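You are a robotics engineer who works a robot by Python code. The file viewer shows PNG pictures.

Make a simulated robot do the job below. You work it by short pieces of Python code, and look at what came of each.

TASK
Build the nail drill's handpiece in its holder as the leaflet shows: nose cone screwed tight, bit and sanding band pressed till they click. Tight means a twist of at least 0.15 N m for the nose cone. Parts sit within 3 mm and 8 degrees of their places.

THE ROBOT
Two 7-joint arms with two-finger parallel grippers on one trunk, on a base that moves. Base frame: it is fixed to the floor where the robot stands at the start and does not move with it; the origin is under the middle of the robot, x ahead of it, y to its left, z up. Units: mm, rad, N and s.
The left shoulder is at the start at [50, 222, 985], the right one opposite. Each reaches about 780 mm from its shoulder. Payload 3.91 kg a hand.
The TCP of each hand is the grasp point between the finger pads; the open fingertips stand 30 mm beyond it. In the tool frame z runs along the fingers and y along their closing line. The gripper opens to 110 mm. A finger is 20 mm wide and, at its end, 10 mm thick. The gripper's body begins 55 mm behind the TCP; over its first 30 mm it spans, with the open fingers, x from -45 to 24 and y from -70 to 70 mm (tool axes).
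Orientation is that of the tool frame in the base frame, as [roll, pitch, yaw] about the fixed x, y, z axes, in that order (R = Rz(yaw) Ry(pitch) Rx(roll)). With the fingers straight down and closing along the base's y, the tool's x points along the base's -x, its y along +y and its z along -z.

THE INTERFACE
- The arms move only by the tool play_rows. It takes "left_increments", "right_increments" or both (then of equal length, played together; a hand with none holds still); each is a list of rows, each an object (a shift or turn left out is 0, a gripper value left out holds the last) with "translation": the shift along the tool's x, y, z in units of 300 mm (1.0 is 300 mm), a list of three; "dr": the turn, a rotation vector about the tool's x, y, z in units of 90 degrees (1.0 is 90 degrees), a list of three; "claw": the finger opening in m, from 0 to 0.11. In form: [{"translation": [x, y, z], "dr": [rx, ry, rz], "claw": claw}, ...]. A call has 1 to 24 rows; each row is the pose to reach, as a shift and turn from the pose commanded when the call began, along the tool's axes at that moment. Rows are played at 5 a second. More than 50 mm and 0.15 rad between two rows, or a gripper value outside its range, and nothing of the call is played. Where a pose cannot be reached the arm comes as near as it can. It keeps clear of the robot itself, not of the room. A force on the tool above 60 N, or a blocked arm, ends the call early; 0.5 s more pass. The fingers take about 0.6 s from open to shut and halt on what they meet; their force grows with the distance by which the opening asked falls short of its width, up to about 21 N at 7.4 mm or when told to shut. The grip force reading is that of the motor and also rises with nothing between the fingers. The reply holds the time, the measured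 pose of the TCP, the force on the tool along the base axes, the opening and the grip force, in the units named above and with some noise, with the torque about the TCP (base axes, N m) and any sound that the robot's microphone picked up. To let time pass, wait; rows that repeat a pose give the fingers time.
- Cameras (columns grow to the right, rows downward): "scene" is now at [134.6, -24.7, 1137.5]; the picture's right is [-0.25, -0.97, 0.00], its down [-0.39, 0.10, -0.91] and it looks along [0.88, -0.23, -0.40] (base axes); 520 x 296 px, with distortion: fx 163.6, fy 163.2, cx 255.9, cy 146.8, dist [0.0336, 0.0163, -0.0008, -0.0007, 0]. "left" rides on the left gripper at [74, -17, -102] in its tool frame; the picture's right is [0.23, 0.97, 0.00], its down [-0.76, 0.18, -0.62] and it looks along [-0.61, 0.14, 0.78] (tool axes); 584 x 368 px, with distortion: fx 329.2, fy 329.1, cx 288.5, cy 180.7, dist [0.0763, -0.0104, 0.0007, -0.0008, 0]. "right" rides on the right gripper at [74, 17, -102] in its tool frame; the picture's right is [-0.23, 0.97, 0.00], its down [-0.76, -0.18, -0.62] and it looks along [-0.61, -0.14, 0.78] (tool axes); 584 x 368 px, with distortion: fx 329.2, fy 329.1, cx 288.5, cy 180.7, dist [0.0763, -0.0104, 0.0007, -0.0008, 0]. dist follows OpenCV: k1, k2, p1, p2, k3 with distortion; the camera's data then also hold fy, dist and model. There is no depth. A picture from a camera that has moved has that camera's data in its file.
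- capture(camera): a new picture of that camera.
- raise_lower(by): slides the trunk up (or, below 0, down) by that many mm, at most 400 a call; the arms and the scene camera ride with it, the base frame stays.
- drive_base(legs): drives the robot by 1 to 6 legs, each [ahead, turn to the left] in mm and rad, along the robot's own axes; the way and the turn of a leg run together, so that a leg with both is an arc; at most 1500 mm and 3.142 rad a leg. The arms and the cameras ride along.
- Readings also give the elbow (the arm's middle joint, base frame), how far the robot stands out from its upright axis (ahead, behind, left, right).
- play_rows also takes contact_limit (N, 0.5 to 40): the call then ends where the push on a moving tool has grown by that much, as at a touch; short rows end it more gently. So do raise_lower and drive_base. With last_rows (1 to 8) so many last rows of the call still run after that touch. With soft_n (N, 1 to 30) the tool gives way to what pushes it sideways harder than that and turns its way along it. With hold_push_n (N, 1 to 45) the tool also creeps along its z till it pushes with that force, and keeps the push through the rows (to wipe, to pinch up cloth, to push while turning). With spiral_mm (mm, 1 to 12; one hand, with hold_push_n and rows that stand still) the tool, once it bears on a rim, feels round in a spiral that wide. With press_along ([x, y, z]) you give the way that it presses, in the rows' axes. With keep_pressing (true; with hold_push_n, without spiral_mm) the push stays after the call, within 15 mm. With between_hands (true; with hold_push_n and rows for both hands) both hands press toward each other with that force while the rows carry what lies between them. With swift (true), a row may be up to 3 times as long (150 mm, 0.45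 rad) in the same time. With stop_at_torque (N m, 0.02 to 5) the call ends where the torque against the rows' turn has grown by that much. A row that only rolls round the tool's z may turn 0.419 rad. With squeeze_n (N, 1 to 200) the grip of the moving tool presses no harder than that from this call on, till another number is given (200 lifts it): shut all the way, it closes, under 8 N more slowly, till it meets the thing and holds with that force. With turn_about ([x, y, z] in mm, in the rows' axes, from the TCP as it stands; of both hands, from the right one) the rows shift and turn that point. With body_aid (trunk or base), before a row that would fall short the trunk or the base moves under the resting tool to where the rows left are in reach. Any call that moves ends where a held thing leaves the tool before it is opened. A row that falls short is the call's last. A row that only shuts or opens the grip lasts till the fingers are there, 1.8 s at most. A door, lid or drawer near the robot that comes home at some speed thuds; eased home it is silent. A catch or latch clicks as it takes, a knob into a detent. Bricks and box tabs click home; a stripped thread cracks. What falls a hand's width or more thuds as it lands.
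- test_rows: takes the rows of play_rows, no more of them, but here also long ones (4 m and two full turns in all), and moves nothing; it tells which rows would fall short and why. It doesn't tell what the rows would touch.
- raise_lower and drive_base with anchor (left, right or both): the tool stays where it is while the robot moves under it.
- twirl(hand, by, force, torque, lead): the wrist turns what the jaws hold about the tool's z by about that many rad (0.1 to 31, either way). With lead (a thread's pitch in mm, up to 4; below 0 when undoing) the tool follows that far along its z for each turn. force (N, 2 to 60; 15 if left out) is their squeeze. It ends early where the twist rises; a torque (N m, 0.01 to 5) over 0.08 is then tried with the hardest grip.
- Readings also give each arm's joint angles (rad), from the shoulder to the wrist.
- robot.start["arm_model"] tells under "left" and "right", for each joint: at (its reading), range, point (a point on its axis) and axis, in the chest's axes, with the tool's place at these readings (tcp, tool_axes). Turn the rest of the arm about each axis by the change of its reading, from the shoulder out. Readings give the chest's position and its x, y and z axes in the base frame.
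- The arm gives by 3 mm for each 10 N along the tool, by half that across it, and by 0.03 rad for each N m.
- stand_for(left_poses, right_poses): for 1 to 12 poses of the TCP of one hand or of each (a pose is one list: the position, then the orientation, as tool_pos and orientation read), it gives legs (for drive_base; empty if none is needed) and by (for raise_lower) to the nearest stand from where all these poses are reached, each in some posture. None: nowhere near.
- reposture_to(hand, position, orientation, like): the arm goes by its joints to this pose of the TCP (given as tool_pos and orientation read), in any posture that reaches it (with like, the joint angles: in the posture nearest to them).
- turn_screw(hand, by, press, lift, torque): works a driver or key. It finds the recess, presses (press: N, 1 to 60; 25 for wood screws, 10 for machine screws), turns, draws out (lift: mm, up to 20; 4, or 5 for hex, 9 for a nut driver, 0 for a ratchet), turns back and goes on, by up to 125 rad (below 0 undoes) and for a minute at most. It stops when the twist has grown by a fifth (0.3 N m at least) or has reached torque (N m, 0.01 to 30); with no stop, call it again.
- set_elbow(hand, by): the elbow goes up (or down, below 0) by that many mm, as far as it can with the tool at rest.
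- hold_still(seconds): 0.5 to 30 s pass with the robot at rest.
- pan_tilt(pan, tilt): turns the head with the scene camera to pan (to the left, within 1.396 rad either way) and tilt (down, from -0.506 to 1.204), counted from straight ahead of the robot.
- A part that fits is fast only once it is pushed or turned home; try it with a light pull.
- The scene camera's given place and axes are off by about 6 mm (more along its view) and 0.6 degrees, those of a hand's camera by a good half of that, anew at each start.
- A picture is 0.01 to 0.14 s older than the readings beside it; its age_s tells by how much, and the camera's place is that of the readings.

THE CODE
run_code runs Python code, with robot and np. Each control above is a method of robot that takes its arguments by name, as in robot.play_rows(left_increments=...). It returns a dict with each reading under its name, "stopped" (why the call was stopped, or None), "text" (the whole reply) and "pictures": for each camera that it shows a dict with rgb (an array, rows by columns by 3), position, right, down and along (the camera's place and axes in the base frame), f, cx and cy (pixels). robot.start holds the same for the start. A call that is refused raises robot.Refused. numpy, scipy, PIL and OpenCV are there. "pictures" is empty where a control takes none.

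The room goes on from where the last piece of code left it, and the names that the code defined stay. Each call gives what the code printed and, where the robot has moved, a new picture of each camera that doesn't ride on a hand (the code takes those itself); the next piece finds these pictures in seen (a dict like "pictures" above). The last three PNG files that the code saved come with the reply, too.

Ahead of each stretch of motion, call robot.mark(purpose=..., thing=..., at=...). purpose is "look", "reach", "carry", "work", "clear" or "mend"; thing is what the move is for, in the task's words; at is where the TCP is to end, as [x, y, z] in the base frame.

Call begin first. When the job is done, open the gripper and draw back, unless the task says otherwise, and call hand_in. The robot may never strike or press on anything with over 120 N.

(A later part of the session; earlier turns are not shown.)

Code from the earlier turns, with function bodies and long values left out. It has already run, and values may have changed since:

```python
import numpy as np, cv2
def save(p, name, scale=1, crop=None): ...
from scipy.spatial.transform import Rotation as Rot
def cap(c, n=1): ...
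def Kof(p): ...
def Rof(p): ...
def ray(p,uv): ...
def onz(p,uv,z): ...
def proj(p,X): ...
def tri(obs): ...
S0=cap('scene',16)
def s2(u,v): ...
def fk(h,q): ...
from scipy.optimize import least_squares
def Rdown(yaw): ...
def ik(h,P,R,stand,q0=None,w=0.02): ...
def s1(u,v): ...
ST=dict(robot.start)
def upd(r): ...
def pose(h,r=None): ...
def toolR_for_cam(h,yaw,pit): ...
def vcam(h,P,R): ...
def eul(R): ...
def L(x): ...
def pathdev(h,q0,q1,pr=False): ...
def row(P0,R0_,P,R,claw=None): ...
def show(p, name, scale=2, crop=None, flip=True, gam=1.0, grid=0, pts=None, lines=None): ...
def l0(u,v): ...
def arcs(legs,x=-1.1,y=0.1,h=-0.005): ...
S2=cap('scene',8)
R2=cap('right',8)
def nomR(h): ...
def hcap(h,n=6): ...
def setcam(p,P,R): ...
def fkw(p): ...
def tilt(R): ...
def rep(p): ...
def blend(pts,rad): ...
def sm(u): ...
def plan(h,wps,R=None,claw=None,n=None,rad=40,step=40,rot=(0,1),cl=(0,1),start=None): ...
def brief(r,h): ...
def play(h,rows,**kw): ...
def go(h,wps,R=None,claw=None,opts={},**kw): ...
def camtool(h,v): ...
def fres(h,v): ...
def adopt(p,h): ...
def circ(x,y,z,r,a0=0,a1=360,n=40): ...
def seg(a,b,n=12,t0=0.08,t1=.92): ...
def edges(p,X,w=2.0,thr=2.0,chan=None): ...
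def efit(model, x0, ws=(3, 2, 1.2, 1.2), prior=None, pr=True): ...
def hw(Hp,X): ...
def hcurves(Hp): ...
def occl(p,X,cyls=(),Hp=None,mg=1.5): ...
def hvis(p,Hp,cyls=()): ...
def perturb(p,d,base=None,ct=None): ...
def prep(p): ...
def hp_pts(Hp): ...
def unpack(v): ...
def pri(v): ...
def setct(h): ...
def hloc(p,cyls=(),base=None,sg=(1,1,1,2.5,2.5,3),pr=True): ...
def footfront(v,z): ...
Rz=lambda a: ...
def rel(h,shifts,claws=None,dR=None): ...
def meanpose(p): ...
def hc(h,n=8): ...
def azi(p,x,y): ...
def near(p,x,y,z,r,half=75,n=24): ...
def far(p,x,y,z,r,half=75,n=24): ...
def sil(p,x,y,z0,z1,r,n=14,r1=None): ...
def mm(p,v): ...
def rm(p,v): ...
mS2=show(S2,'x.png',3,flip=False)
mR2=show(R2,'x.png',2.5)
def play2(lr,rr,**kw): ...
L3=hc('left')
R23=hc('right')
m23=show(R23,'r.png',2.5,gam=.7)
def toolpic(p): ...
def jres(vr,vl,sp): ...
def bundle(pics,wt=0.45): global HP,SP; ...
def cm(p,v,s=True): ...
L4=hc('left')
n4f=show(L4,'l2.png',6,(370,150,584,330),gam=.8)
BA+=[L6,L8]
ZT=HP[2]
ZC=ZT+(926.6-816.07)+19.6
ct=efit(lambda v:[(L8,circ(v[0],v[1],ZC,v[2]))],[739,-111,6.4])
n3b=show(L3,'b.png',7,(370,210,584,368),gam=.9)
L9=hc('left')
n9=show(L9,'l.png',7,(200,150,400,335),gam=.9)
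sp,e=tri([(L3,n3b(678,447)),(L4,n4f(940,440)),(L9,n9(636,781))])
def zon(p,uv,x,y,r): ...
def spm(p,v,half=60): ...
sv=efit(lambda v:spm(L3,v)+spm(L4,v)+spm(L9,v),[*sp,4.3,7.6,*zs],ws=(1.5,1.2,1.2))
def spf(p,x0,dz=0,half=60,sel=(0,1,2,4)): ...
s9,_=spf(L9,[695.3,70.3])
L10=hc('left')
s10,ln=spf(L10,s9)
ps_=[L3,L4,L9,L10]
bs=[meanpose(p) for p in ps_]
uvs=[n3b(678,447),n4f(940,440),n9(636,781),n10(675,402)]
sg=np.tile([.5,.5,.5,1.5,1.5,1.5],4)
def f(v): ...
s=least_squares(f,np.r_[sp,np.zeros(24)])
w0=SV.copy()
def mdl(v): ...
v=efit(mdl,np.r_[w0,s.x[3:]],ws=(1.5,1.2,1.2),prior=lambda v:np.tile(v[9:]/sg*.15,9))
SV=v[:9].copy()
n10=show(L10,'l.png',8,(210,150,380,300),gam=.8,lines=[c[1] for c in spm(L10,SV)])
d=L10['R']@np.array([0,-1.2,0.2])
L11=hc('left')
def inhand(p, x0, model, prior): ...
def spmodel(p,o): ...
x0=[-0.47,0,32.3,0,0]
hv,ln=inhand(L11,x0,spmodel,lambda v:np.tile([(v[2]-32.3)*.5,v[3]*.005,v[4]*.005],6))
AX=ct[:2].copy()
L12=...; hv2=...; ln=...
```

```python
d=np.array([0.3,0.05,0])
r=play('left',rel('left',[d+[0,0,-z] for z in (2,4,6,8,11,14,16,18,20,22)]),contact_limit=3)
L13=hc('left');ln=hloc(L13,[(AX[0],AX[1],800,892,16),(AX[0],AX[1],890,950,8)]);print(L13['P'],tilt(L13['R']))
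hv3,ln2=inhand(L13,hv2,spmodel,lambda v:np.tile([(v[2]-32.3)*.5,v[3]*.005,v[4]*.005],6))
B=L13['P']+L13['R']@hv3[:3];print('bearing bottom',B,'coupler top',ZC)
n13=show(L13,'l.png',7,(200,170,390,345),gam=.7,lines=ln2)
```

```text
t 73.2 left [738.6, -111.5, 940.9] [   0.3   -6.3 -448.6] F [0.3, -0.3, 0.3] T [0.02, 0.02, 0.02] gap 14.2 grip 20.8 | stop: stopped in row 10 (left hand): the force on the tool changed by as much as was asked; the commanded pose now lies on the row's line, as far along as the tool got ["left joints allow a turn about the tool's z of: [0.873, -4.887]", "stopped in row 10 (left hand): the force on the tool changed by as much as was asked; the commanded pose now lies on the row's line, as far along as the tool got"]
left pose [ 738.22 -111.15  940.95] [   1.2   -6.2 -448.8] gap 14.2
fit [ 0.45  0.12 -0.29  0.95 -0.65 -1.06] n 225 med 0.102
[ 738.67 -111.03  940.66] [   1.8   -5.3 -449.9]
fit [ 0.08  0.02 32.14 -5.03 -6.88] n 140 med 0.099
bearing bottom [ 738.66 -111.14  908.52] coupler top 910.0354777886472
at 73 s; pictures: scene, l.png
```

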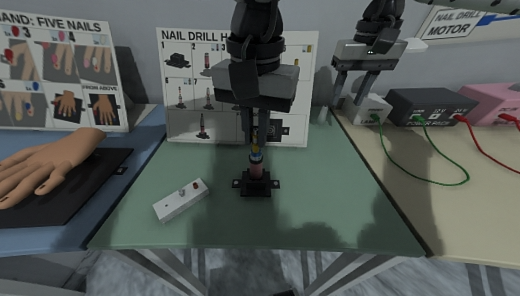

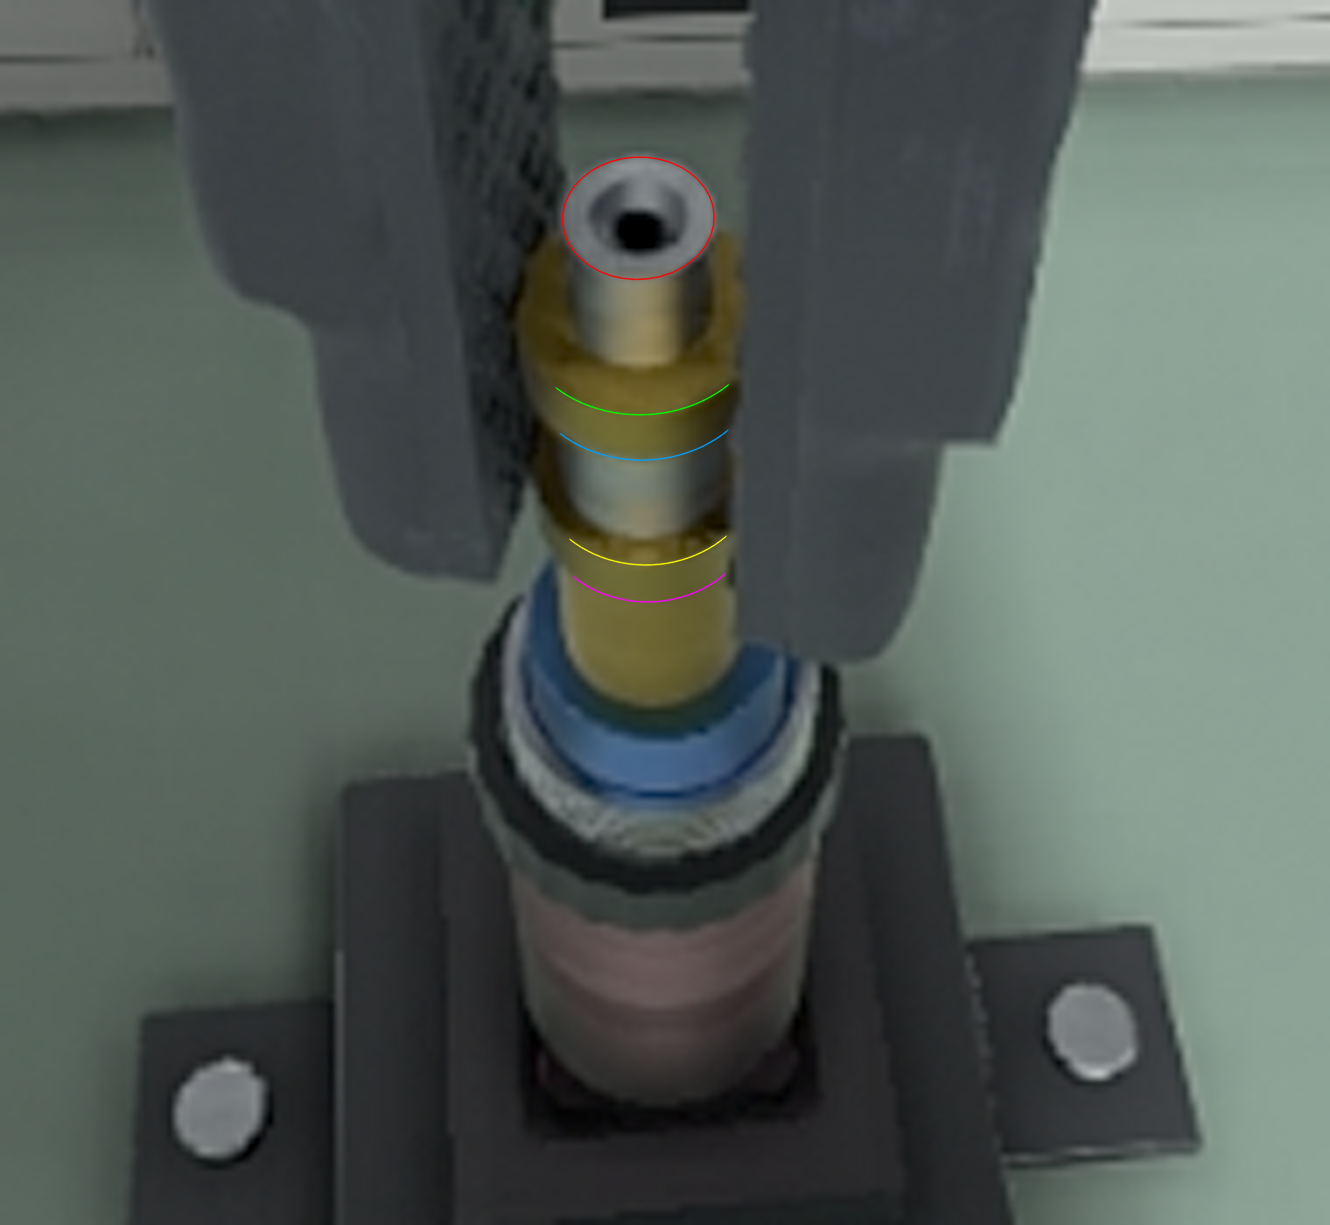

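```python
robot.mark(purpose='clear',thing='spindle',at=[700,140,965])
play('left',rel('left',[[0,0,0]],[30]))
L14=hc('left');ln=hloc(L14,[(AX[0],AX[1],800,892,16),(AX[0],AX[1],890,945,8)]);BA+=[L12,L14]
hv4,ln2=inhand(L14,hv3,spmodel,lambda v:np.tile([(v[2]-32.3)*.5,v[3]*.002,v[4]*.002],6))
print('spindle bottom',L14['P']+L14['R']@hv4[:3],'top',L14['P']+L14['R']@(hv4[:3]-32*np.r_[hv4[3:]/1000,1]))
setcam(R23,*meanpose(R23));adopt(R2,'right')
q=toolpic(R23)
for u in [(88,418),(1322,228),(1457,28),(1440,12)]:
    o,d=ray(q,m23(*u));print('body corner',o+d*(22.5-o[0])/d[0])
ctop,e=tri([(R2,mR2(1229,862)),(R23,m23(647,397)),(S2,mS2(937,494))]);print('cone top',ctop,e,'base near',onz(R23,m23(660,541),ZT))
print('wedge',onz(R23,m23(486,915),ZT),onz(R23,m23(478,600),ZT),onz(R23,m23(472,545),ZT))
m23z=show(R23,'r.png',10,(215,135,315,235),gam=.8)
S5=cap('scene',8)
bx=lambda P,R,x0,x1,y,z:[P+np.array([[x0,y,z],[x1,y,z],[x1,-y,z],[x0,-y,z],[x0,y,z]])@R.T]
show(S5,'s.png',6,(190,20,420,170),flip=False,gam=.7,lines=bx(R23['P'],R23['R'],-24,24,60,-55)+bx(R23['P'],R23['R'],-24,24,60,-100)+bx(L14['P'],L14['R'],-24,24,60,-55)+bx(L14['P'],L14['R'],-24,24,60,-100))
P_,R_=pose('right',robot.start)
show(S0,'s2.png',6,(290,0,500,170),flip=False,gam=.7,lines=bx(P_,R_,-24,24,60,-55)+bx(P_,R_,-24,24,60,-100)+bx(P_,R_,-10,10,55,30))
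```

```text
t 73.8 left [738.5, -111.5, 940.7] [   0.3   -6.3 -448.6] F [-0.2, -0.5, -0.4] T [-0.02, -0.02, -0.03] gap 30.2 grip 0.1 | stop: None ["left joints allow a turn about the tool's z of: [0.873, -4.887]"]
left pose [ 737.86 -111.4   940.96] [   0.7   -6.1 -449.5] gap 30.2
fit [ 0.65  0.27 -0.55  1.4  -0.92 -1.17] n 221 med 0.102
fit [-0.78 -0.08 32.18  6.5   0.96] n 136 med 0.1
spindle bottom [ 739.23 -111.69  908.23] top [ 739.35 -111.66  940.23]
body corner [ 22.5   54.92 -55.6 ]
body corner [ 22.5  -55.54 -55.16]
body corner [ 22.5  -55.27 -73.34]
body corner [ 22.5  -52.69 -74.85]
cone top [ 971.34 -368.83  850.02] [np.float64(3.2670849817040875), np.float64(0.7328044553958164), np.float64(3.488094609172379)] base near [ 963.08 -364.74  779.91]
wedge [ 865.49 -277.11  779.91] [ 965.71 -296.03  779.91] [ 989.84 -299.06  779.91]
at 74 s; pictures: scene, r.png, s.png, s2.png
```

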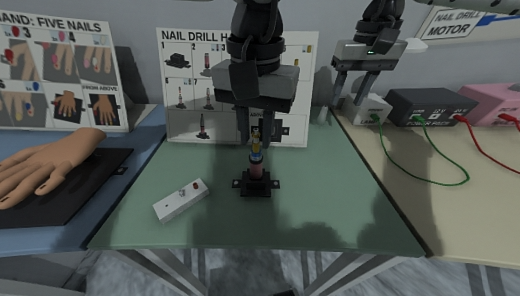

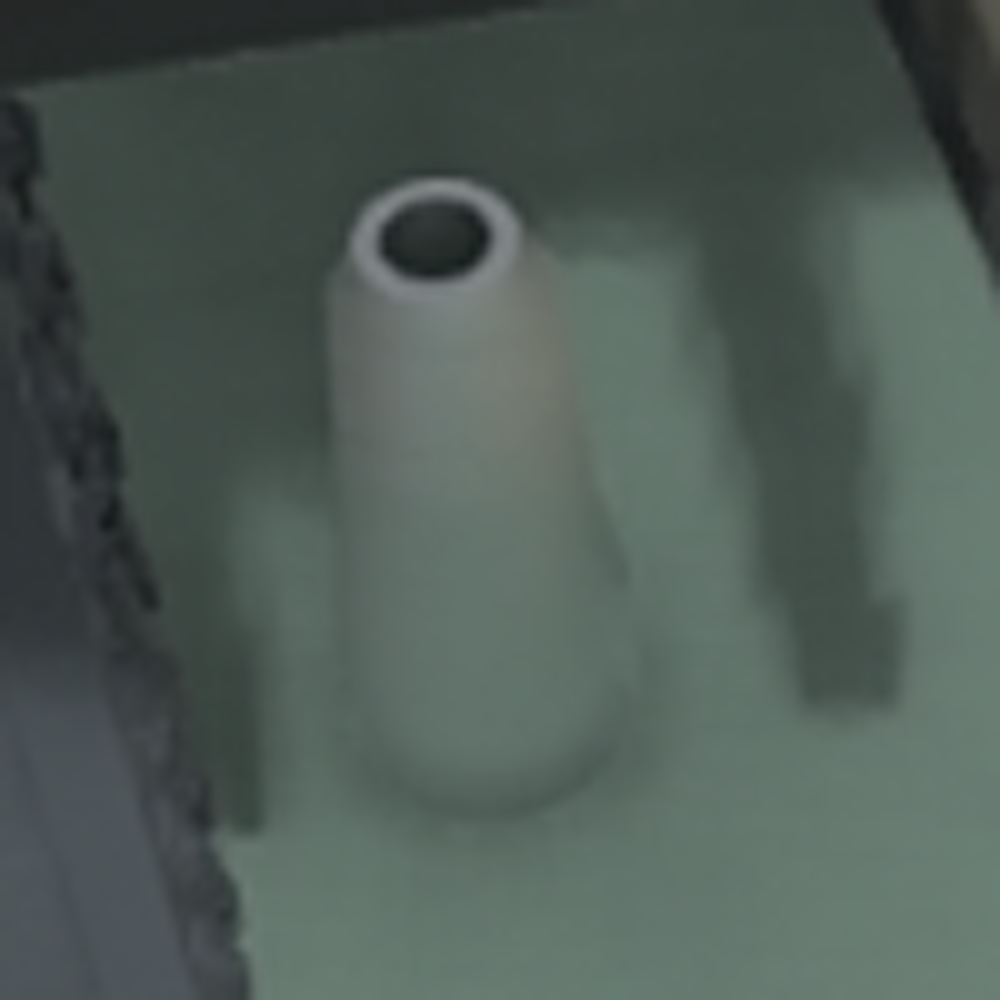

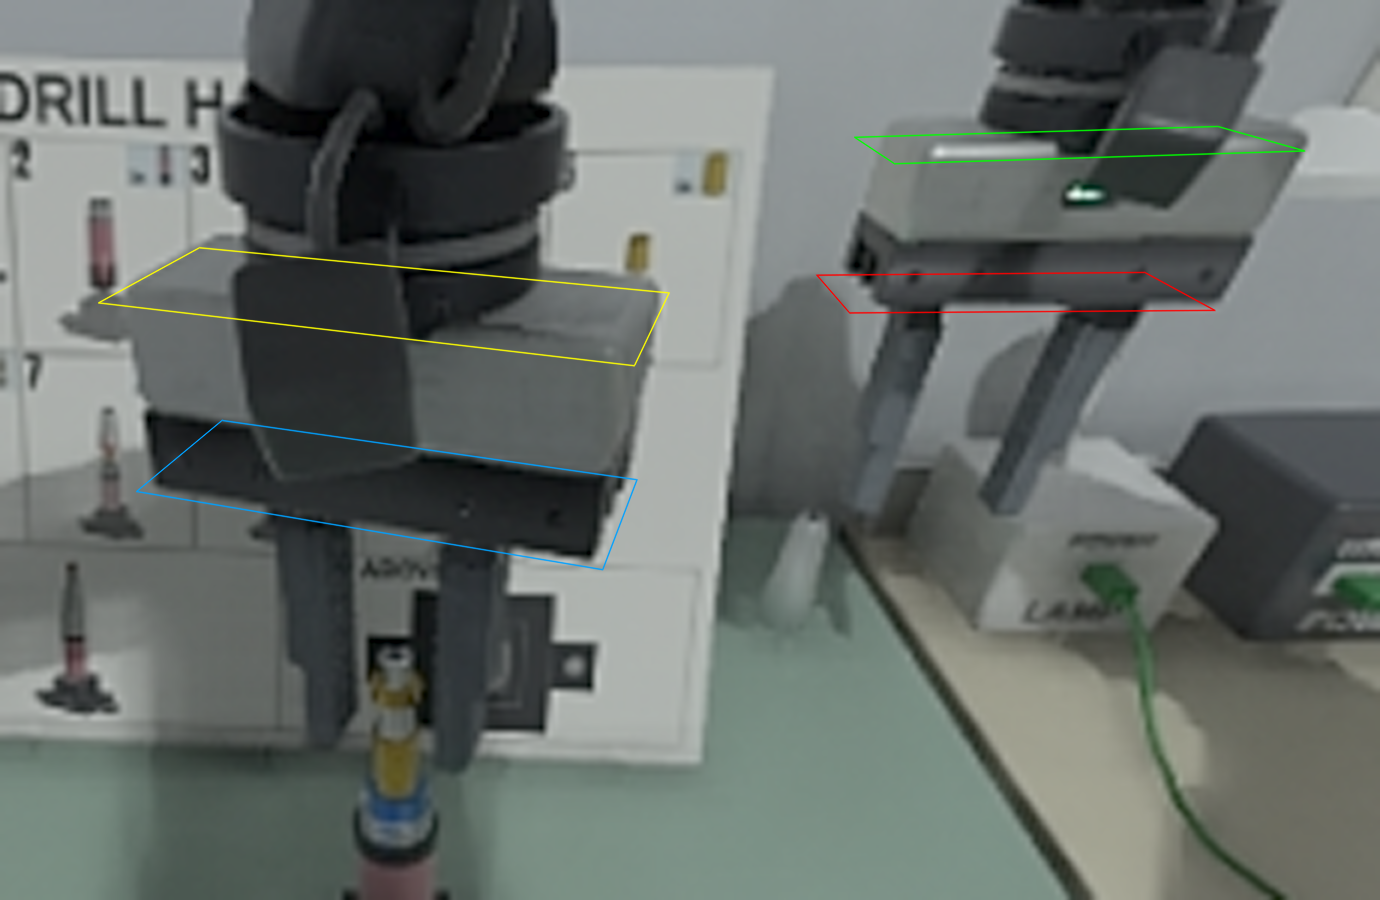

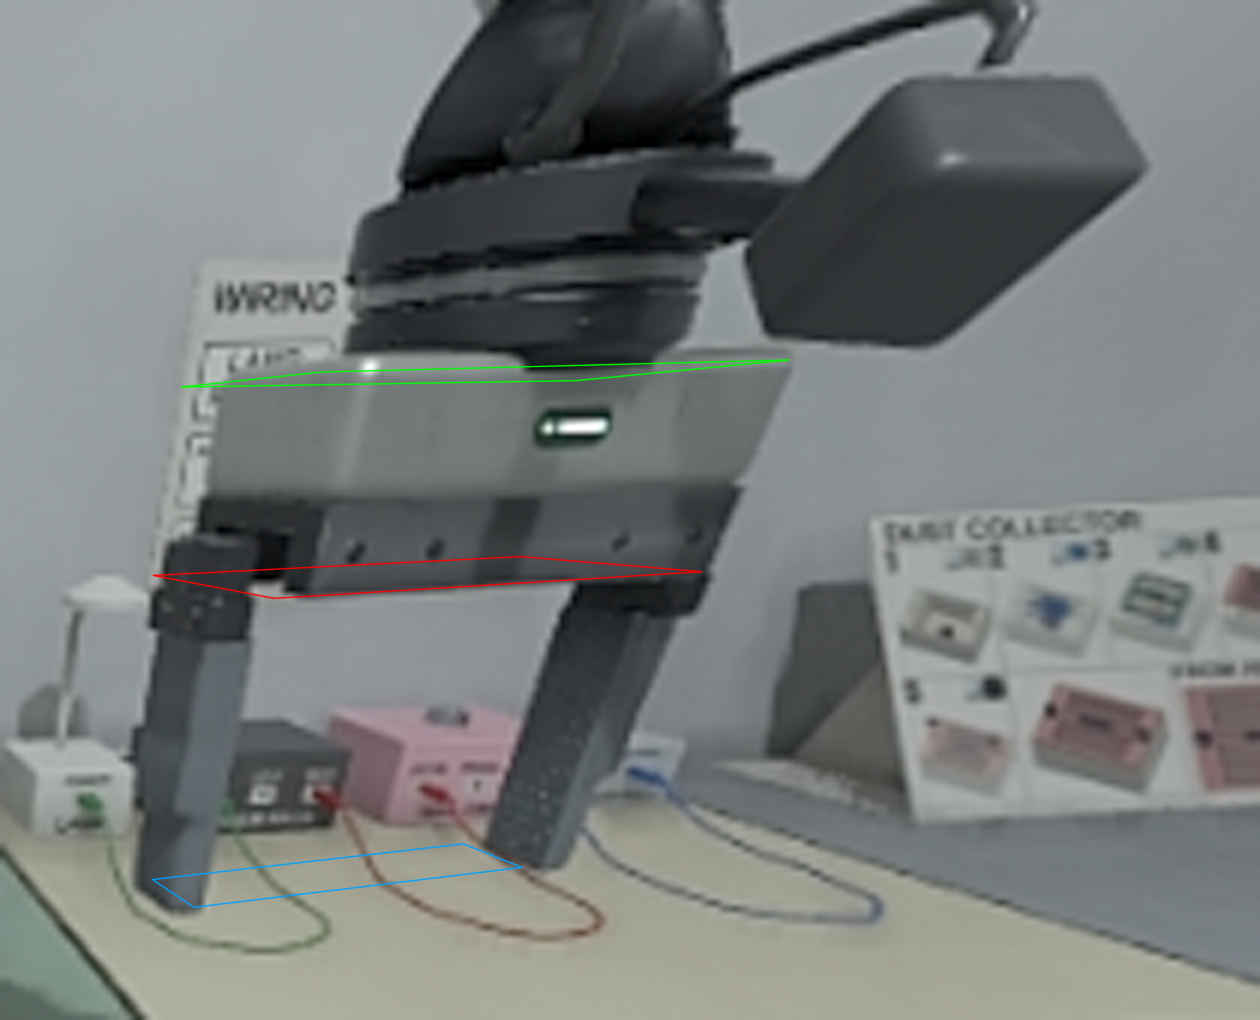

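```python
n=15
lr=plan('left',[L14['P']+[0,0,58],[715,40,1000],[700,140,955]],n=n,start=(L14['P'],L14['R']),rad=20)
rr=plan('right',[[940,-364,925],[975,-368,897]],Rdown(-.19),claw=44,n=n,start=(R23['P'],R23['R']),rad=40)
print(robot.test_rows(left_increments=lr,right_increments=rr)['text'])
robot.mark(purpose='reach',thing='nose cone',at=[976,-367,815])
play2(lr,rr);print(ST['right_joint angles'],ST['right_elbow'])
R24=hc('right');L15=hc('left')
m24=show(R24,'r.png',2.5,gam=.7);m24z=show(R24,'r2.png',8,(210,190,380,340),gam=.7);n15=show(L15,'l.png',2.5,gam=.8)
```

```text
every row is in reach
t 77.2 left [698.5, 140.4, 953.8] [   0.3   -6.3 -448.6] F [-0.1, -1.1, -0.4] T [-0.01, -0.02, 0.02] gap 30.2 grip 0.1 | stop: None ["left joints allow a turn about the tool's z of: [0.524, -5.76]", "right joints allow a turn about the tool's z of: [5.76, -0.349]"]
t 77.2 right [975.0, -368.2, 897.1] [   0.7    3.5 -183.6] F [0.9, 0.3, 0.3] T [-0.01, -0.01, -0.01] gap 45.6 grip 0.1 | stop: None ["left joints allow a turn about the tool's z of: [0.524, -5.76]", "right joints allow a turn about the tool's z of: [5.76, -0.349]"]
[1.861, 0.634, -1.803, 0.869, -1.354, 1.677, -2.651] [696.0, -433.8, 1053.1]
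right pose [ 975.02 -368.1   897.46] [   0.     2.2 -184.9] gap 45.6
left pose [698.15 140.25 954.68] [   0.8   -6.5 -449.2] gap 30.2
at 77 s; pictures: scene, r.png, r2.png, l.png
```

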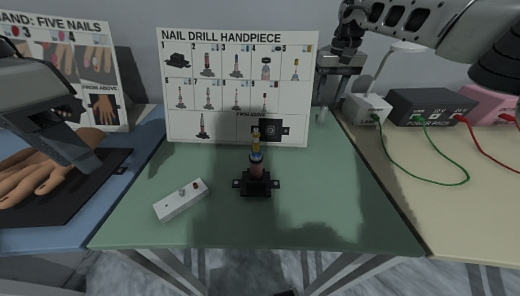

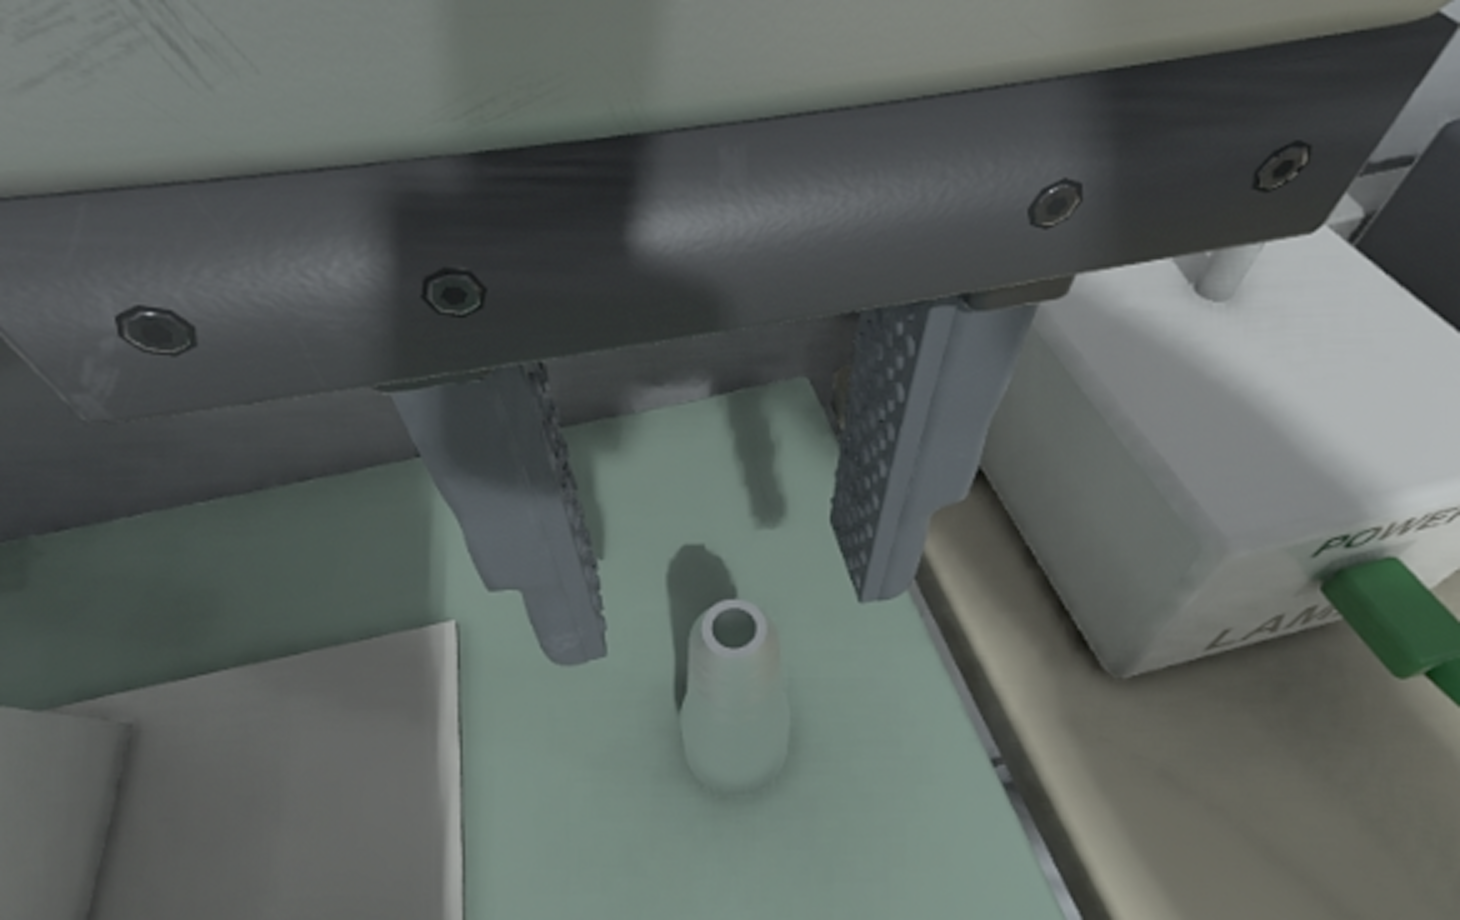

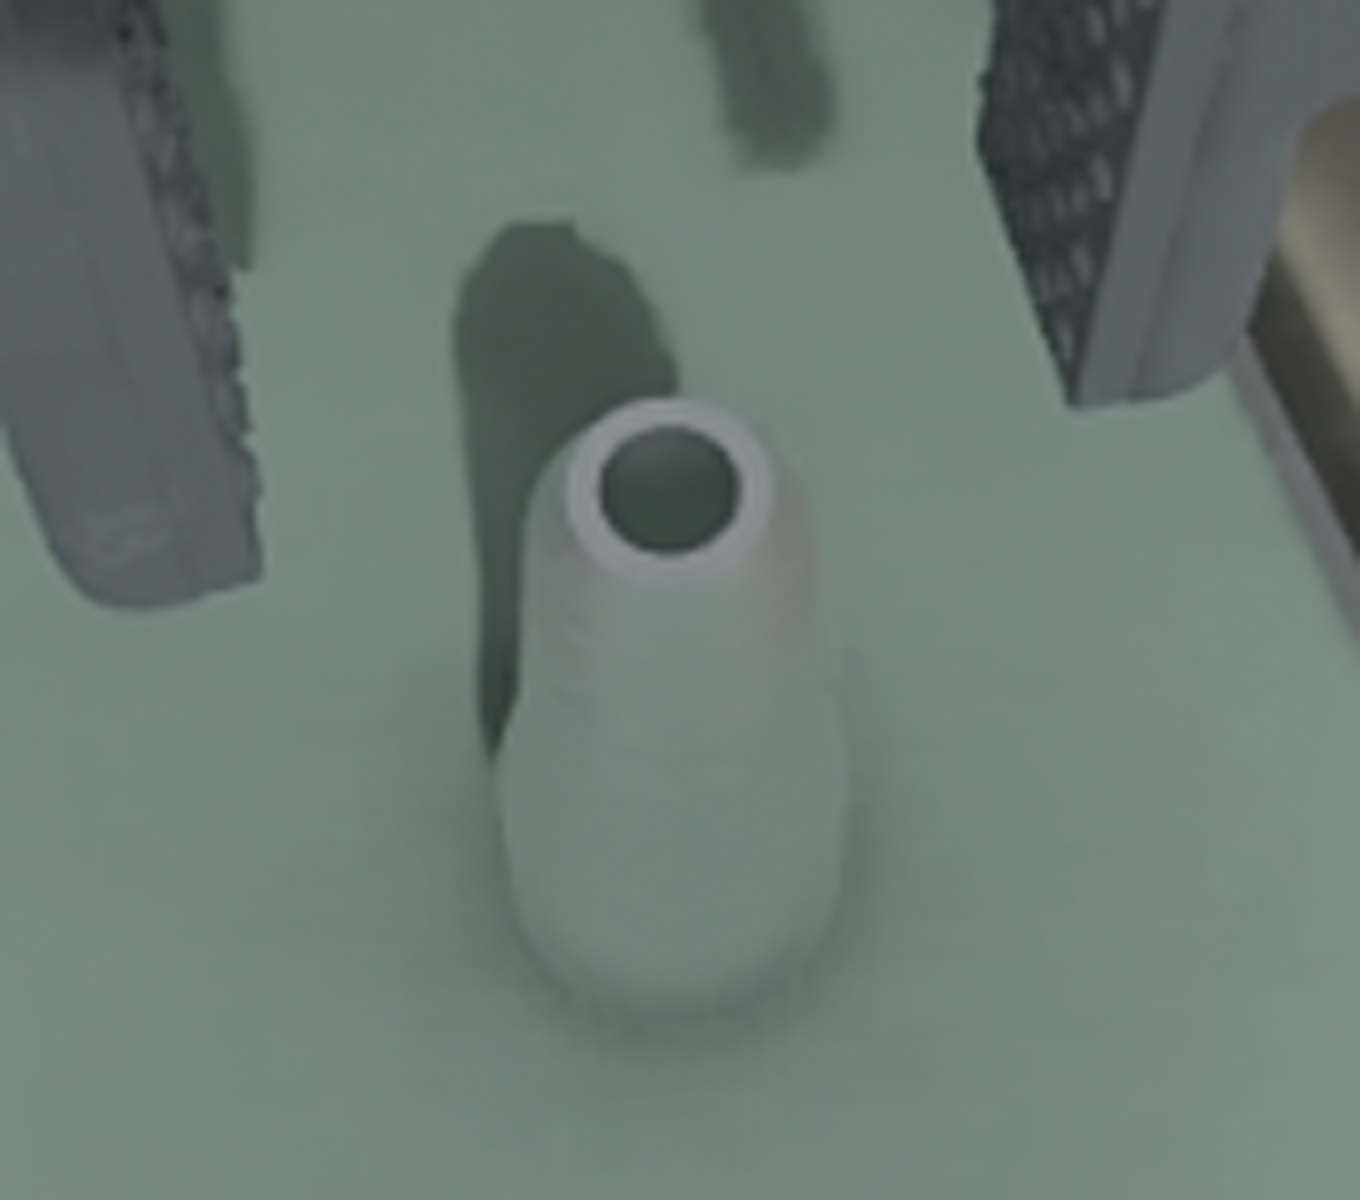

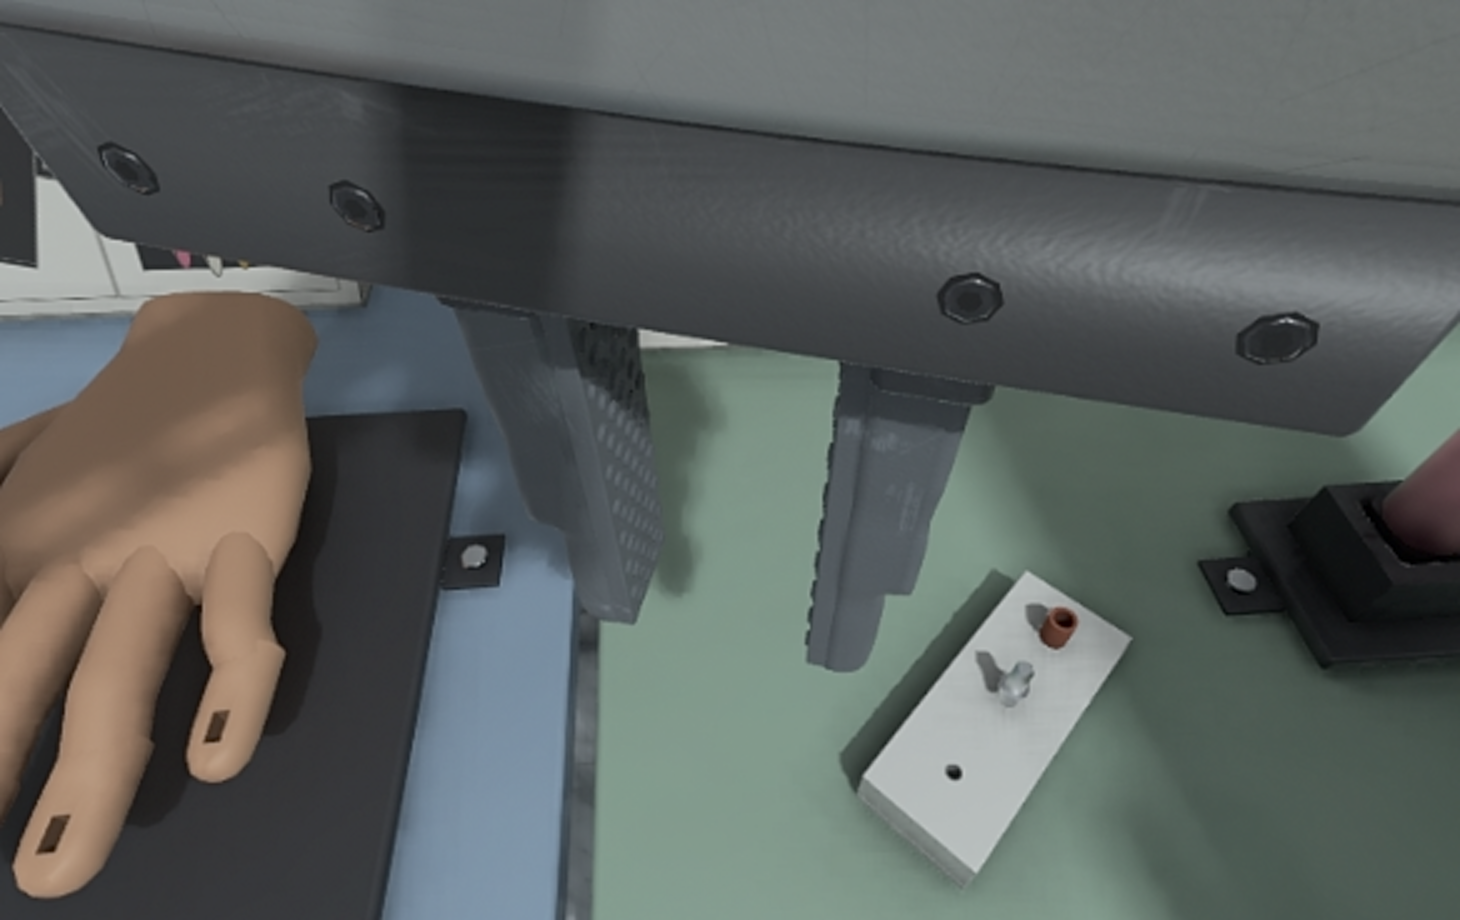

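```python
x0,e=tri([(R23,m23z(435,238)),(R24,m24z(670,490))]);print(x0,e)
kv=efit(lambda v:[(p,circ(v[0],v[1],v[2],r_)) for p in (R23,R24) for r_ in v[3:5]],[*x0,4.7,6.8])
k24=efit(lambda v:[(R24,circ(v[0],v[1],kv[2],r_)) for r_ in v[2:4]],[*kv[:2],*kv[3:]])
b=onz(R24,m24z(672,1022),ZT);print('base near',b,np.linalg.norm(b[:2]-k24[:2]))
show(R24,'a.png',6,(210,190,380,340),gam=.7,lines=[circ(*k24[:2],z,13.8) for z in (ZT,ZT+10,ZT+20)]+[circ(*k24[:2],ZT+60,9.8),circ(*k24[:2],ZT+30,12)])
go('right',[[*k24[:2],880],[*k24[:2],ZT+33]],Rdown(-.19),claw=40,start=(R24['P'],R24['R']),step=18,cl=(.3,1))
R25=hc('right');m25=show(R25,'r.png',6,(180,110,410,310),gam=.7,lines=[circ(*k24[:2],kv[2],kv[4]),near(R25,*k24[:2],ZT,13.8)])
```

```text
[ 975.7  -369.95  846.47] [np.float64(0.14009658504377862), np.float64(0.14009658504364875)]
fit [ 975.98 -370.07  846.1     4.67    4.67] n 160 med 0.106
fit [ 975.98 -370.14    4.68    4.68] n 80 med 0.092
base near [ 963.41 -364.35  779.91] 13.835078418150847
t 79.3 right [975.6, -370.1, 812.2] [  -3.1   -0.  -189.6] F [-1.6, -0.7, -0.1] T [0.01, 0.01, 0.01] gap 39.8 grip 0.0 | stop: None ["right joints allow a turn about the tool's z of: [5.76, -0.349]"]
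right pose [ 975.44 -369.99  813.43] [  -2.3    0.2 -190.5] gap 39.8
at 79 s; pictures: scene, a.png, r.png
```

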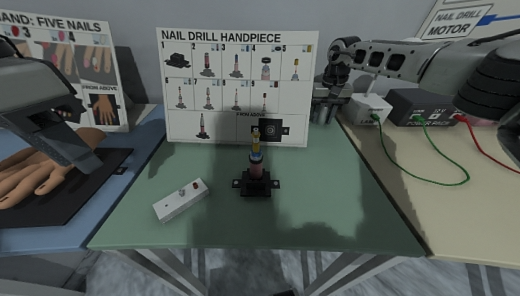

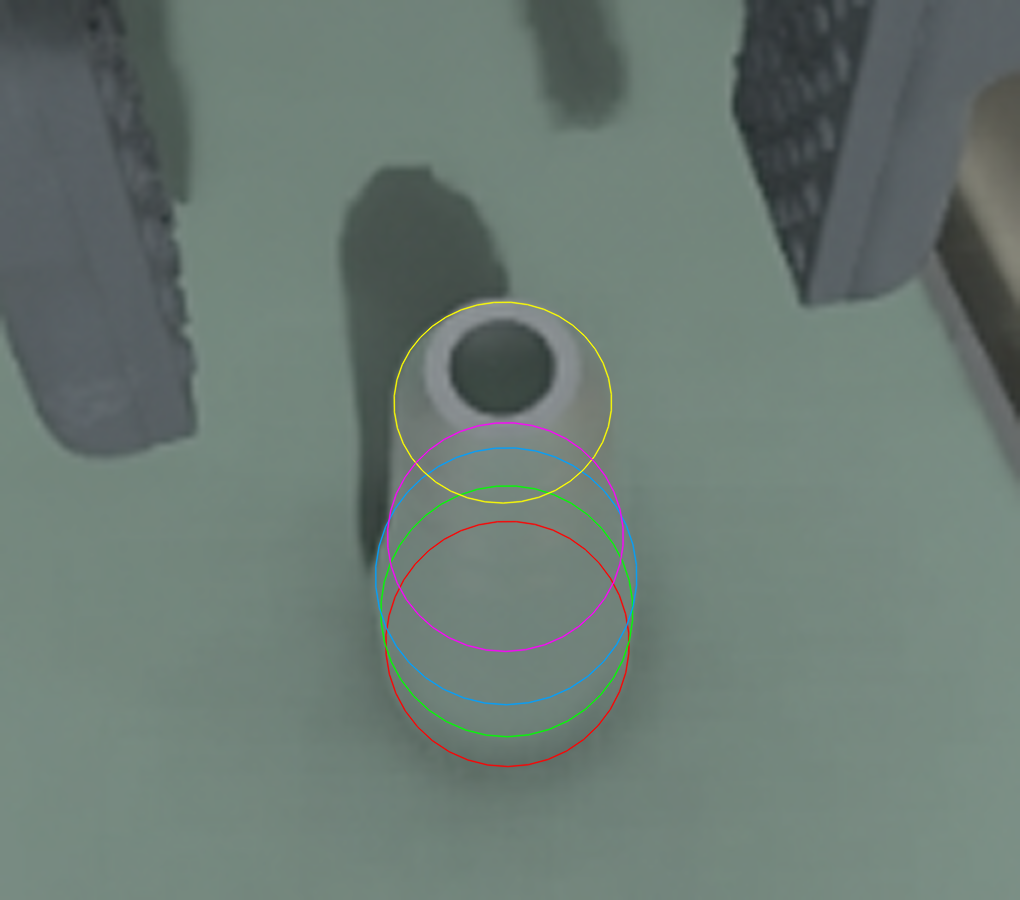

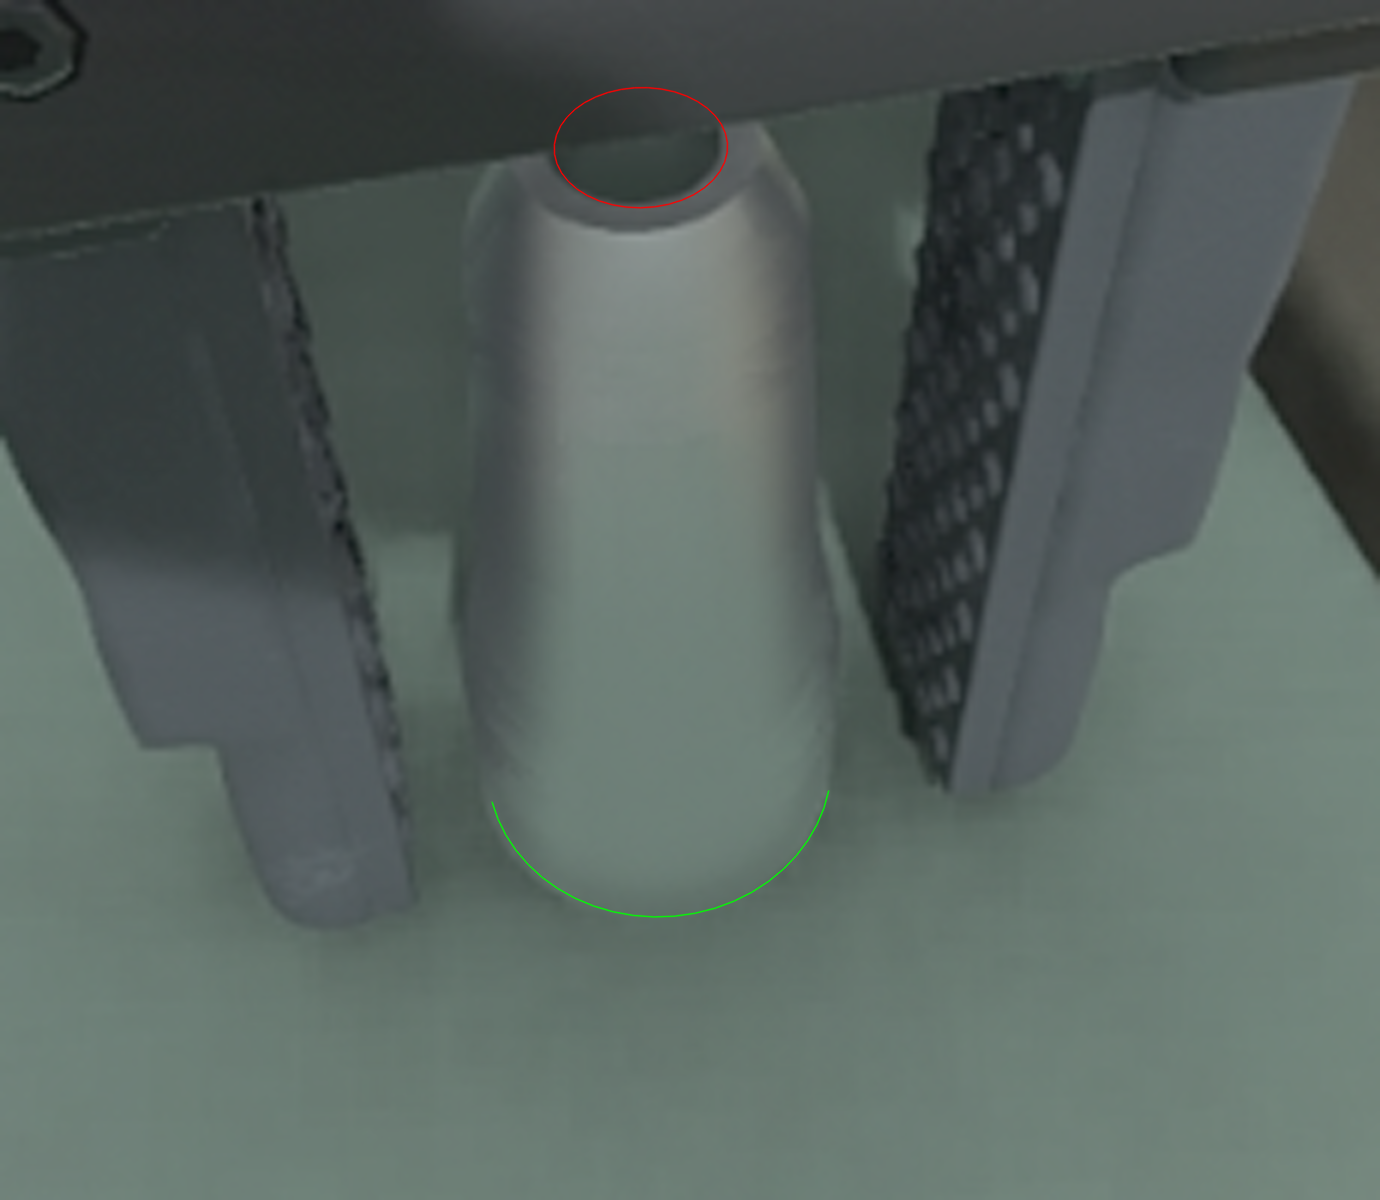

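```python
play('right',rel('right',[[0,0,0]],[0]))
R26=hc('right')
k26=efit(lambda v:[(R26,near(R26,v[0],v[1],846.1,r_,half=70)) for r_ in (4.68,v[2])],[*k24[:2],6.7],ws=(1.5,1.2))
top_t=(np.r_[k26[:2],846.1]-R26['P'])@R26['R'];bot_t=(np.r_[k26[:2],ZT]-R26['P'])@R26['R'];print(top_t,bot_t)
AX=np.array([739.3,-111.7])
if 25<ST['right_finger_gap']<29:
    Rt=Rdown(0);Pt=np.r_[AX,949]-Rt@bot_t
    robot.mark(purpose='carry',thing='nose cone',at=L(Pt-[0,0,68]))
    rows=plan('right',[R26['P']+[0,0,40],[850,-346,965],[775,-200,Pt[2]+22],Pt+[0,0,22],Pt],Rt,start=(R26['P'],R26['R']),rad=35,step=30,rot=(.45,.95))
    print(len(rows),robot.test_rows(right_increments=rows)['text']);play('right',rows)
    R27=hc('right');ln=hloc(R27,[(AX[0],AX[1],800,892,16),(AX[0],AX[1],890,945,8),(AX[0],AX[1],945,1020,14)]);print(R27['P'],tilt(R27['R']))
    B=R27['P']+R27['R']@bot_t;T_=R27['P']+R27['R']@top_t;print('bottom',B,'top',T_)
    m27=show(R27,'r.png',5,(160,110,430,368),gam=.7,lines=[near(R27,*B,13.8),near(R27,*T_,4.68),near(R27,*AX,908.6,7.45),near(R27,*AX,ZT+86,14.6)])
```

```text
t 80.0 right [975.5, -370.2, 812.0] [  -3.1   -0.  -189.6] F [0.9, 0.2, 0.3] T [0.03, -0.01, 0.0] gap 27.1 grip 20.7 | stop: None ["right joints allow a turn about the tool's z of: [5.76, -0.349]"]
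right pose [ 975.41 -370.04  813.32] [  -2.3    0.2 -190.6] gap 27.1
fit [ 976.29 -370.38    6.74] n 23 med 0.515
[ -0.85  -0.17 -32.78] [-1.   -0.15 33.42]
24 every row is in reach
t 85.1 right [739.6, -109.2, 979.8] [ 2.  -2.6 -2.6] F [0.0, -0.5, -0.7] T [-0.02, 0.04, -0.01] gap 27.1 grip 21.1 | stop: None ["right joints allow a turn about the tool's z of: [5.411, -1.396]"]
right pose [ 739.19 -109.6   980.38] [ 2.7 -2.9 -4.9] gap 27.1
fit [-0.01 -0.34  0.03 -1.42 -0.04  1.92] n 218 med 0.1
[ 739.18 -109.94  980.42] [ 2.7 -4.3 -3. ]
bottom [ 740.27 -110.24  947.  ] top [ 739.93 -109.97 1013.2 ]
at 85 s; pictures: scene, r.png
```

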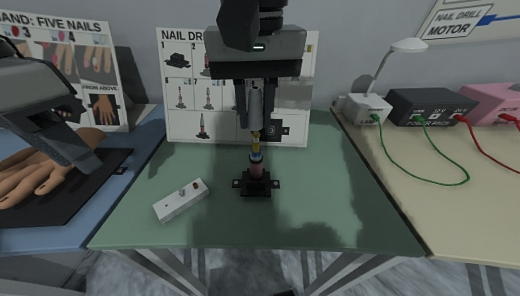

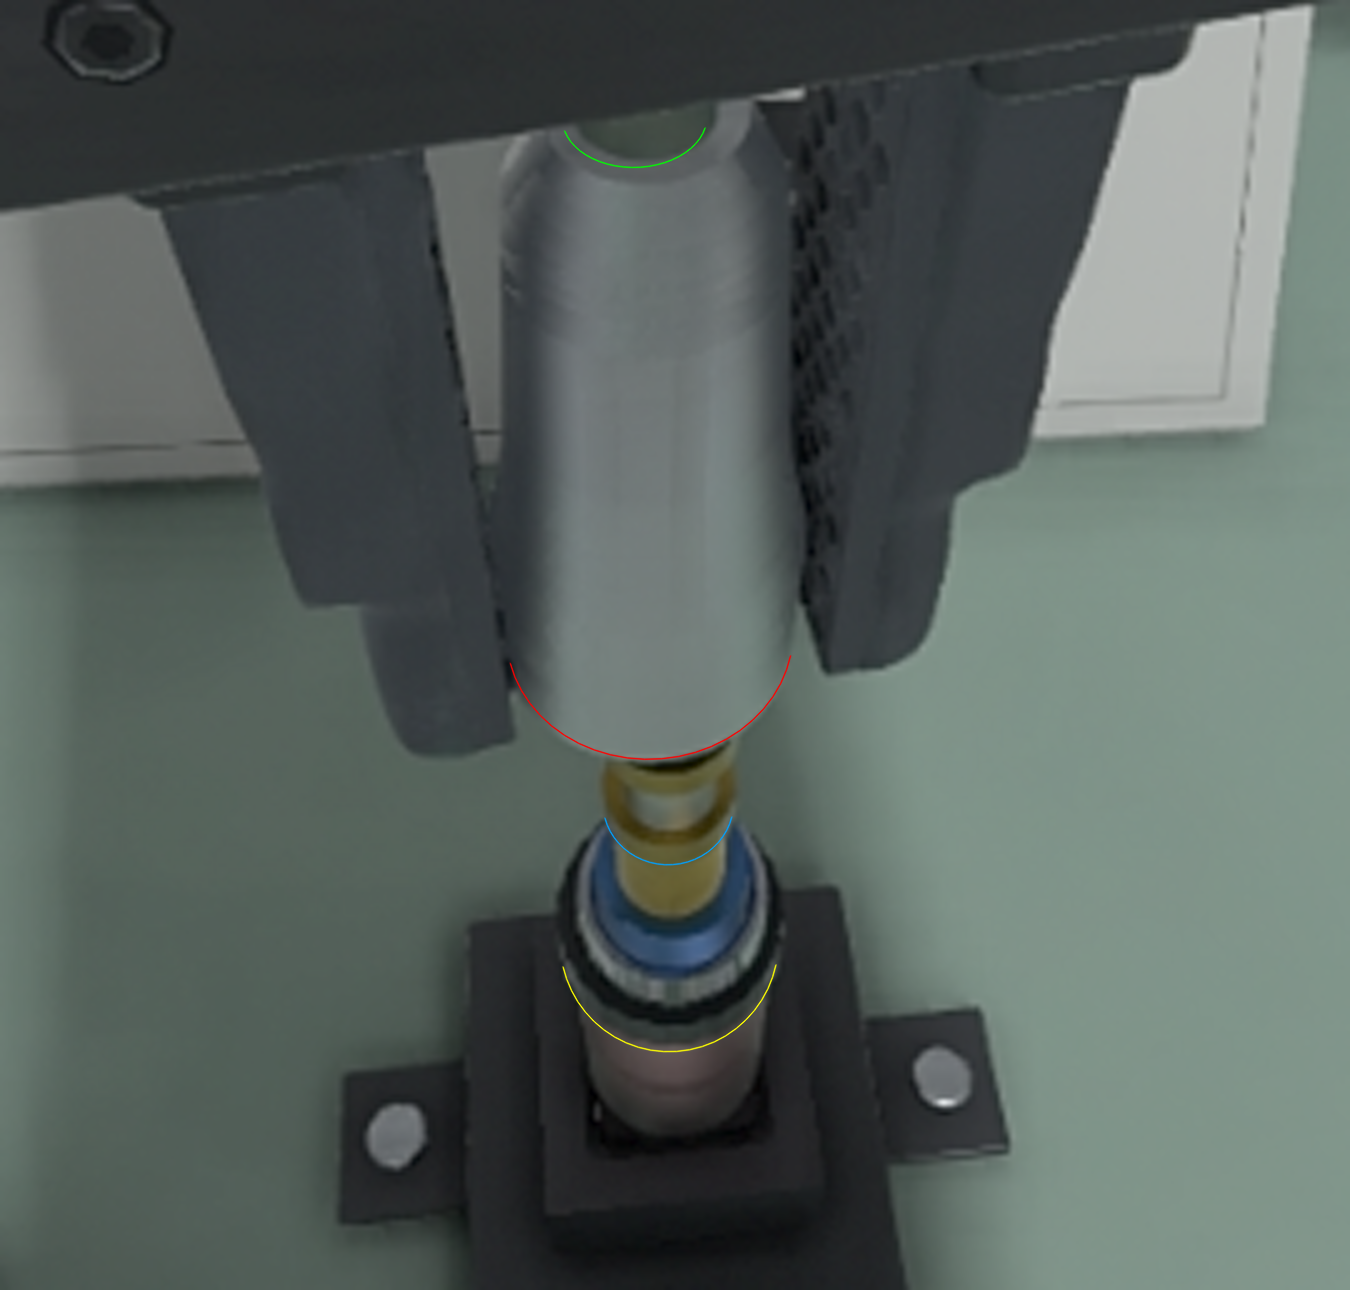

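```python
def kmodel(p,o): return [near(p,o[0],o[1],o[2],13.8,half=65),near(p,o[0],o[1],o[2]+66.2,4.68,half=65),near(p,o[0],o[1],o[2]+66.2,6.8,half=45)]
kp=lambda v:np.tile([(v[2]-33.4)*1.5,v[3]*.003,v[4]*.003],4)
kh,ln=inhand(R27,[-1,-.2,33.4,5,10],kmodel,kp)
kh25,ln25=inhand(R25,[-.6,0,33.5,0,0],kmodel,kp)
a=efit(lambda v:[(R27,near(R27,*v,908.6,7.45,half=80)),(R27,near(R27,*v,913.6,7.45,half=80)),(R27,near(R27,*v,926.6,7.45,half=70))],AX,ws=(1.5,1.2))
b=efit(lambda v:[(R27,near(R27,*v,ZT+86.3,14.6,half=85))],AX,ws=(1.5,1.2))
c=efit(lambda v:[(R27,near(R27,*v,ZT+94.8,12,half=85))],AX,ws=(1.5,1.2))
B=R27['P']+R27['R']@kh[:3];print(B,R27['R']@np.r_[kh[3:],1000])
show(R27,'r.png',5,(160,110,430,368),gam=.7,lines=ln+[near(R27,*a,908.6,7.45),near(R27,*b,ZT+86.3,14.6),near(R27,*c,ZT+94.8,12)])
```

```text
fit [-0.71  0.09 33.4   8.07 15.55] n 82 med 0.094
fit [-0.48  0.38 33.4   2.96  1.78] n 80 med 0.089
fit [ 739.23 -111.75] n 65 med 0.118
fit [ 739.91 -111.98] n 22 med 0.132
fit [ 739.77 -112.32] n 24 med 0.15
[ 739.98 -109.99  947.02] [   -5.31    11.23 -1000.08]
at 85 s; pictures: r.png
```

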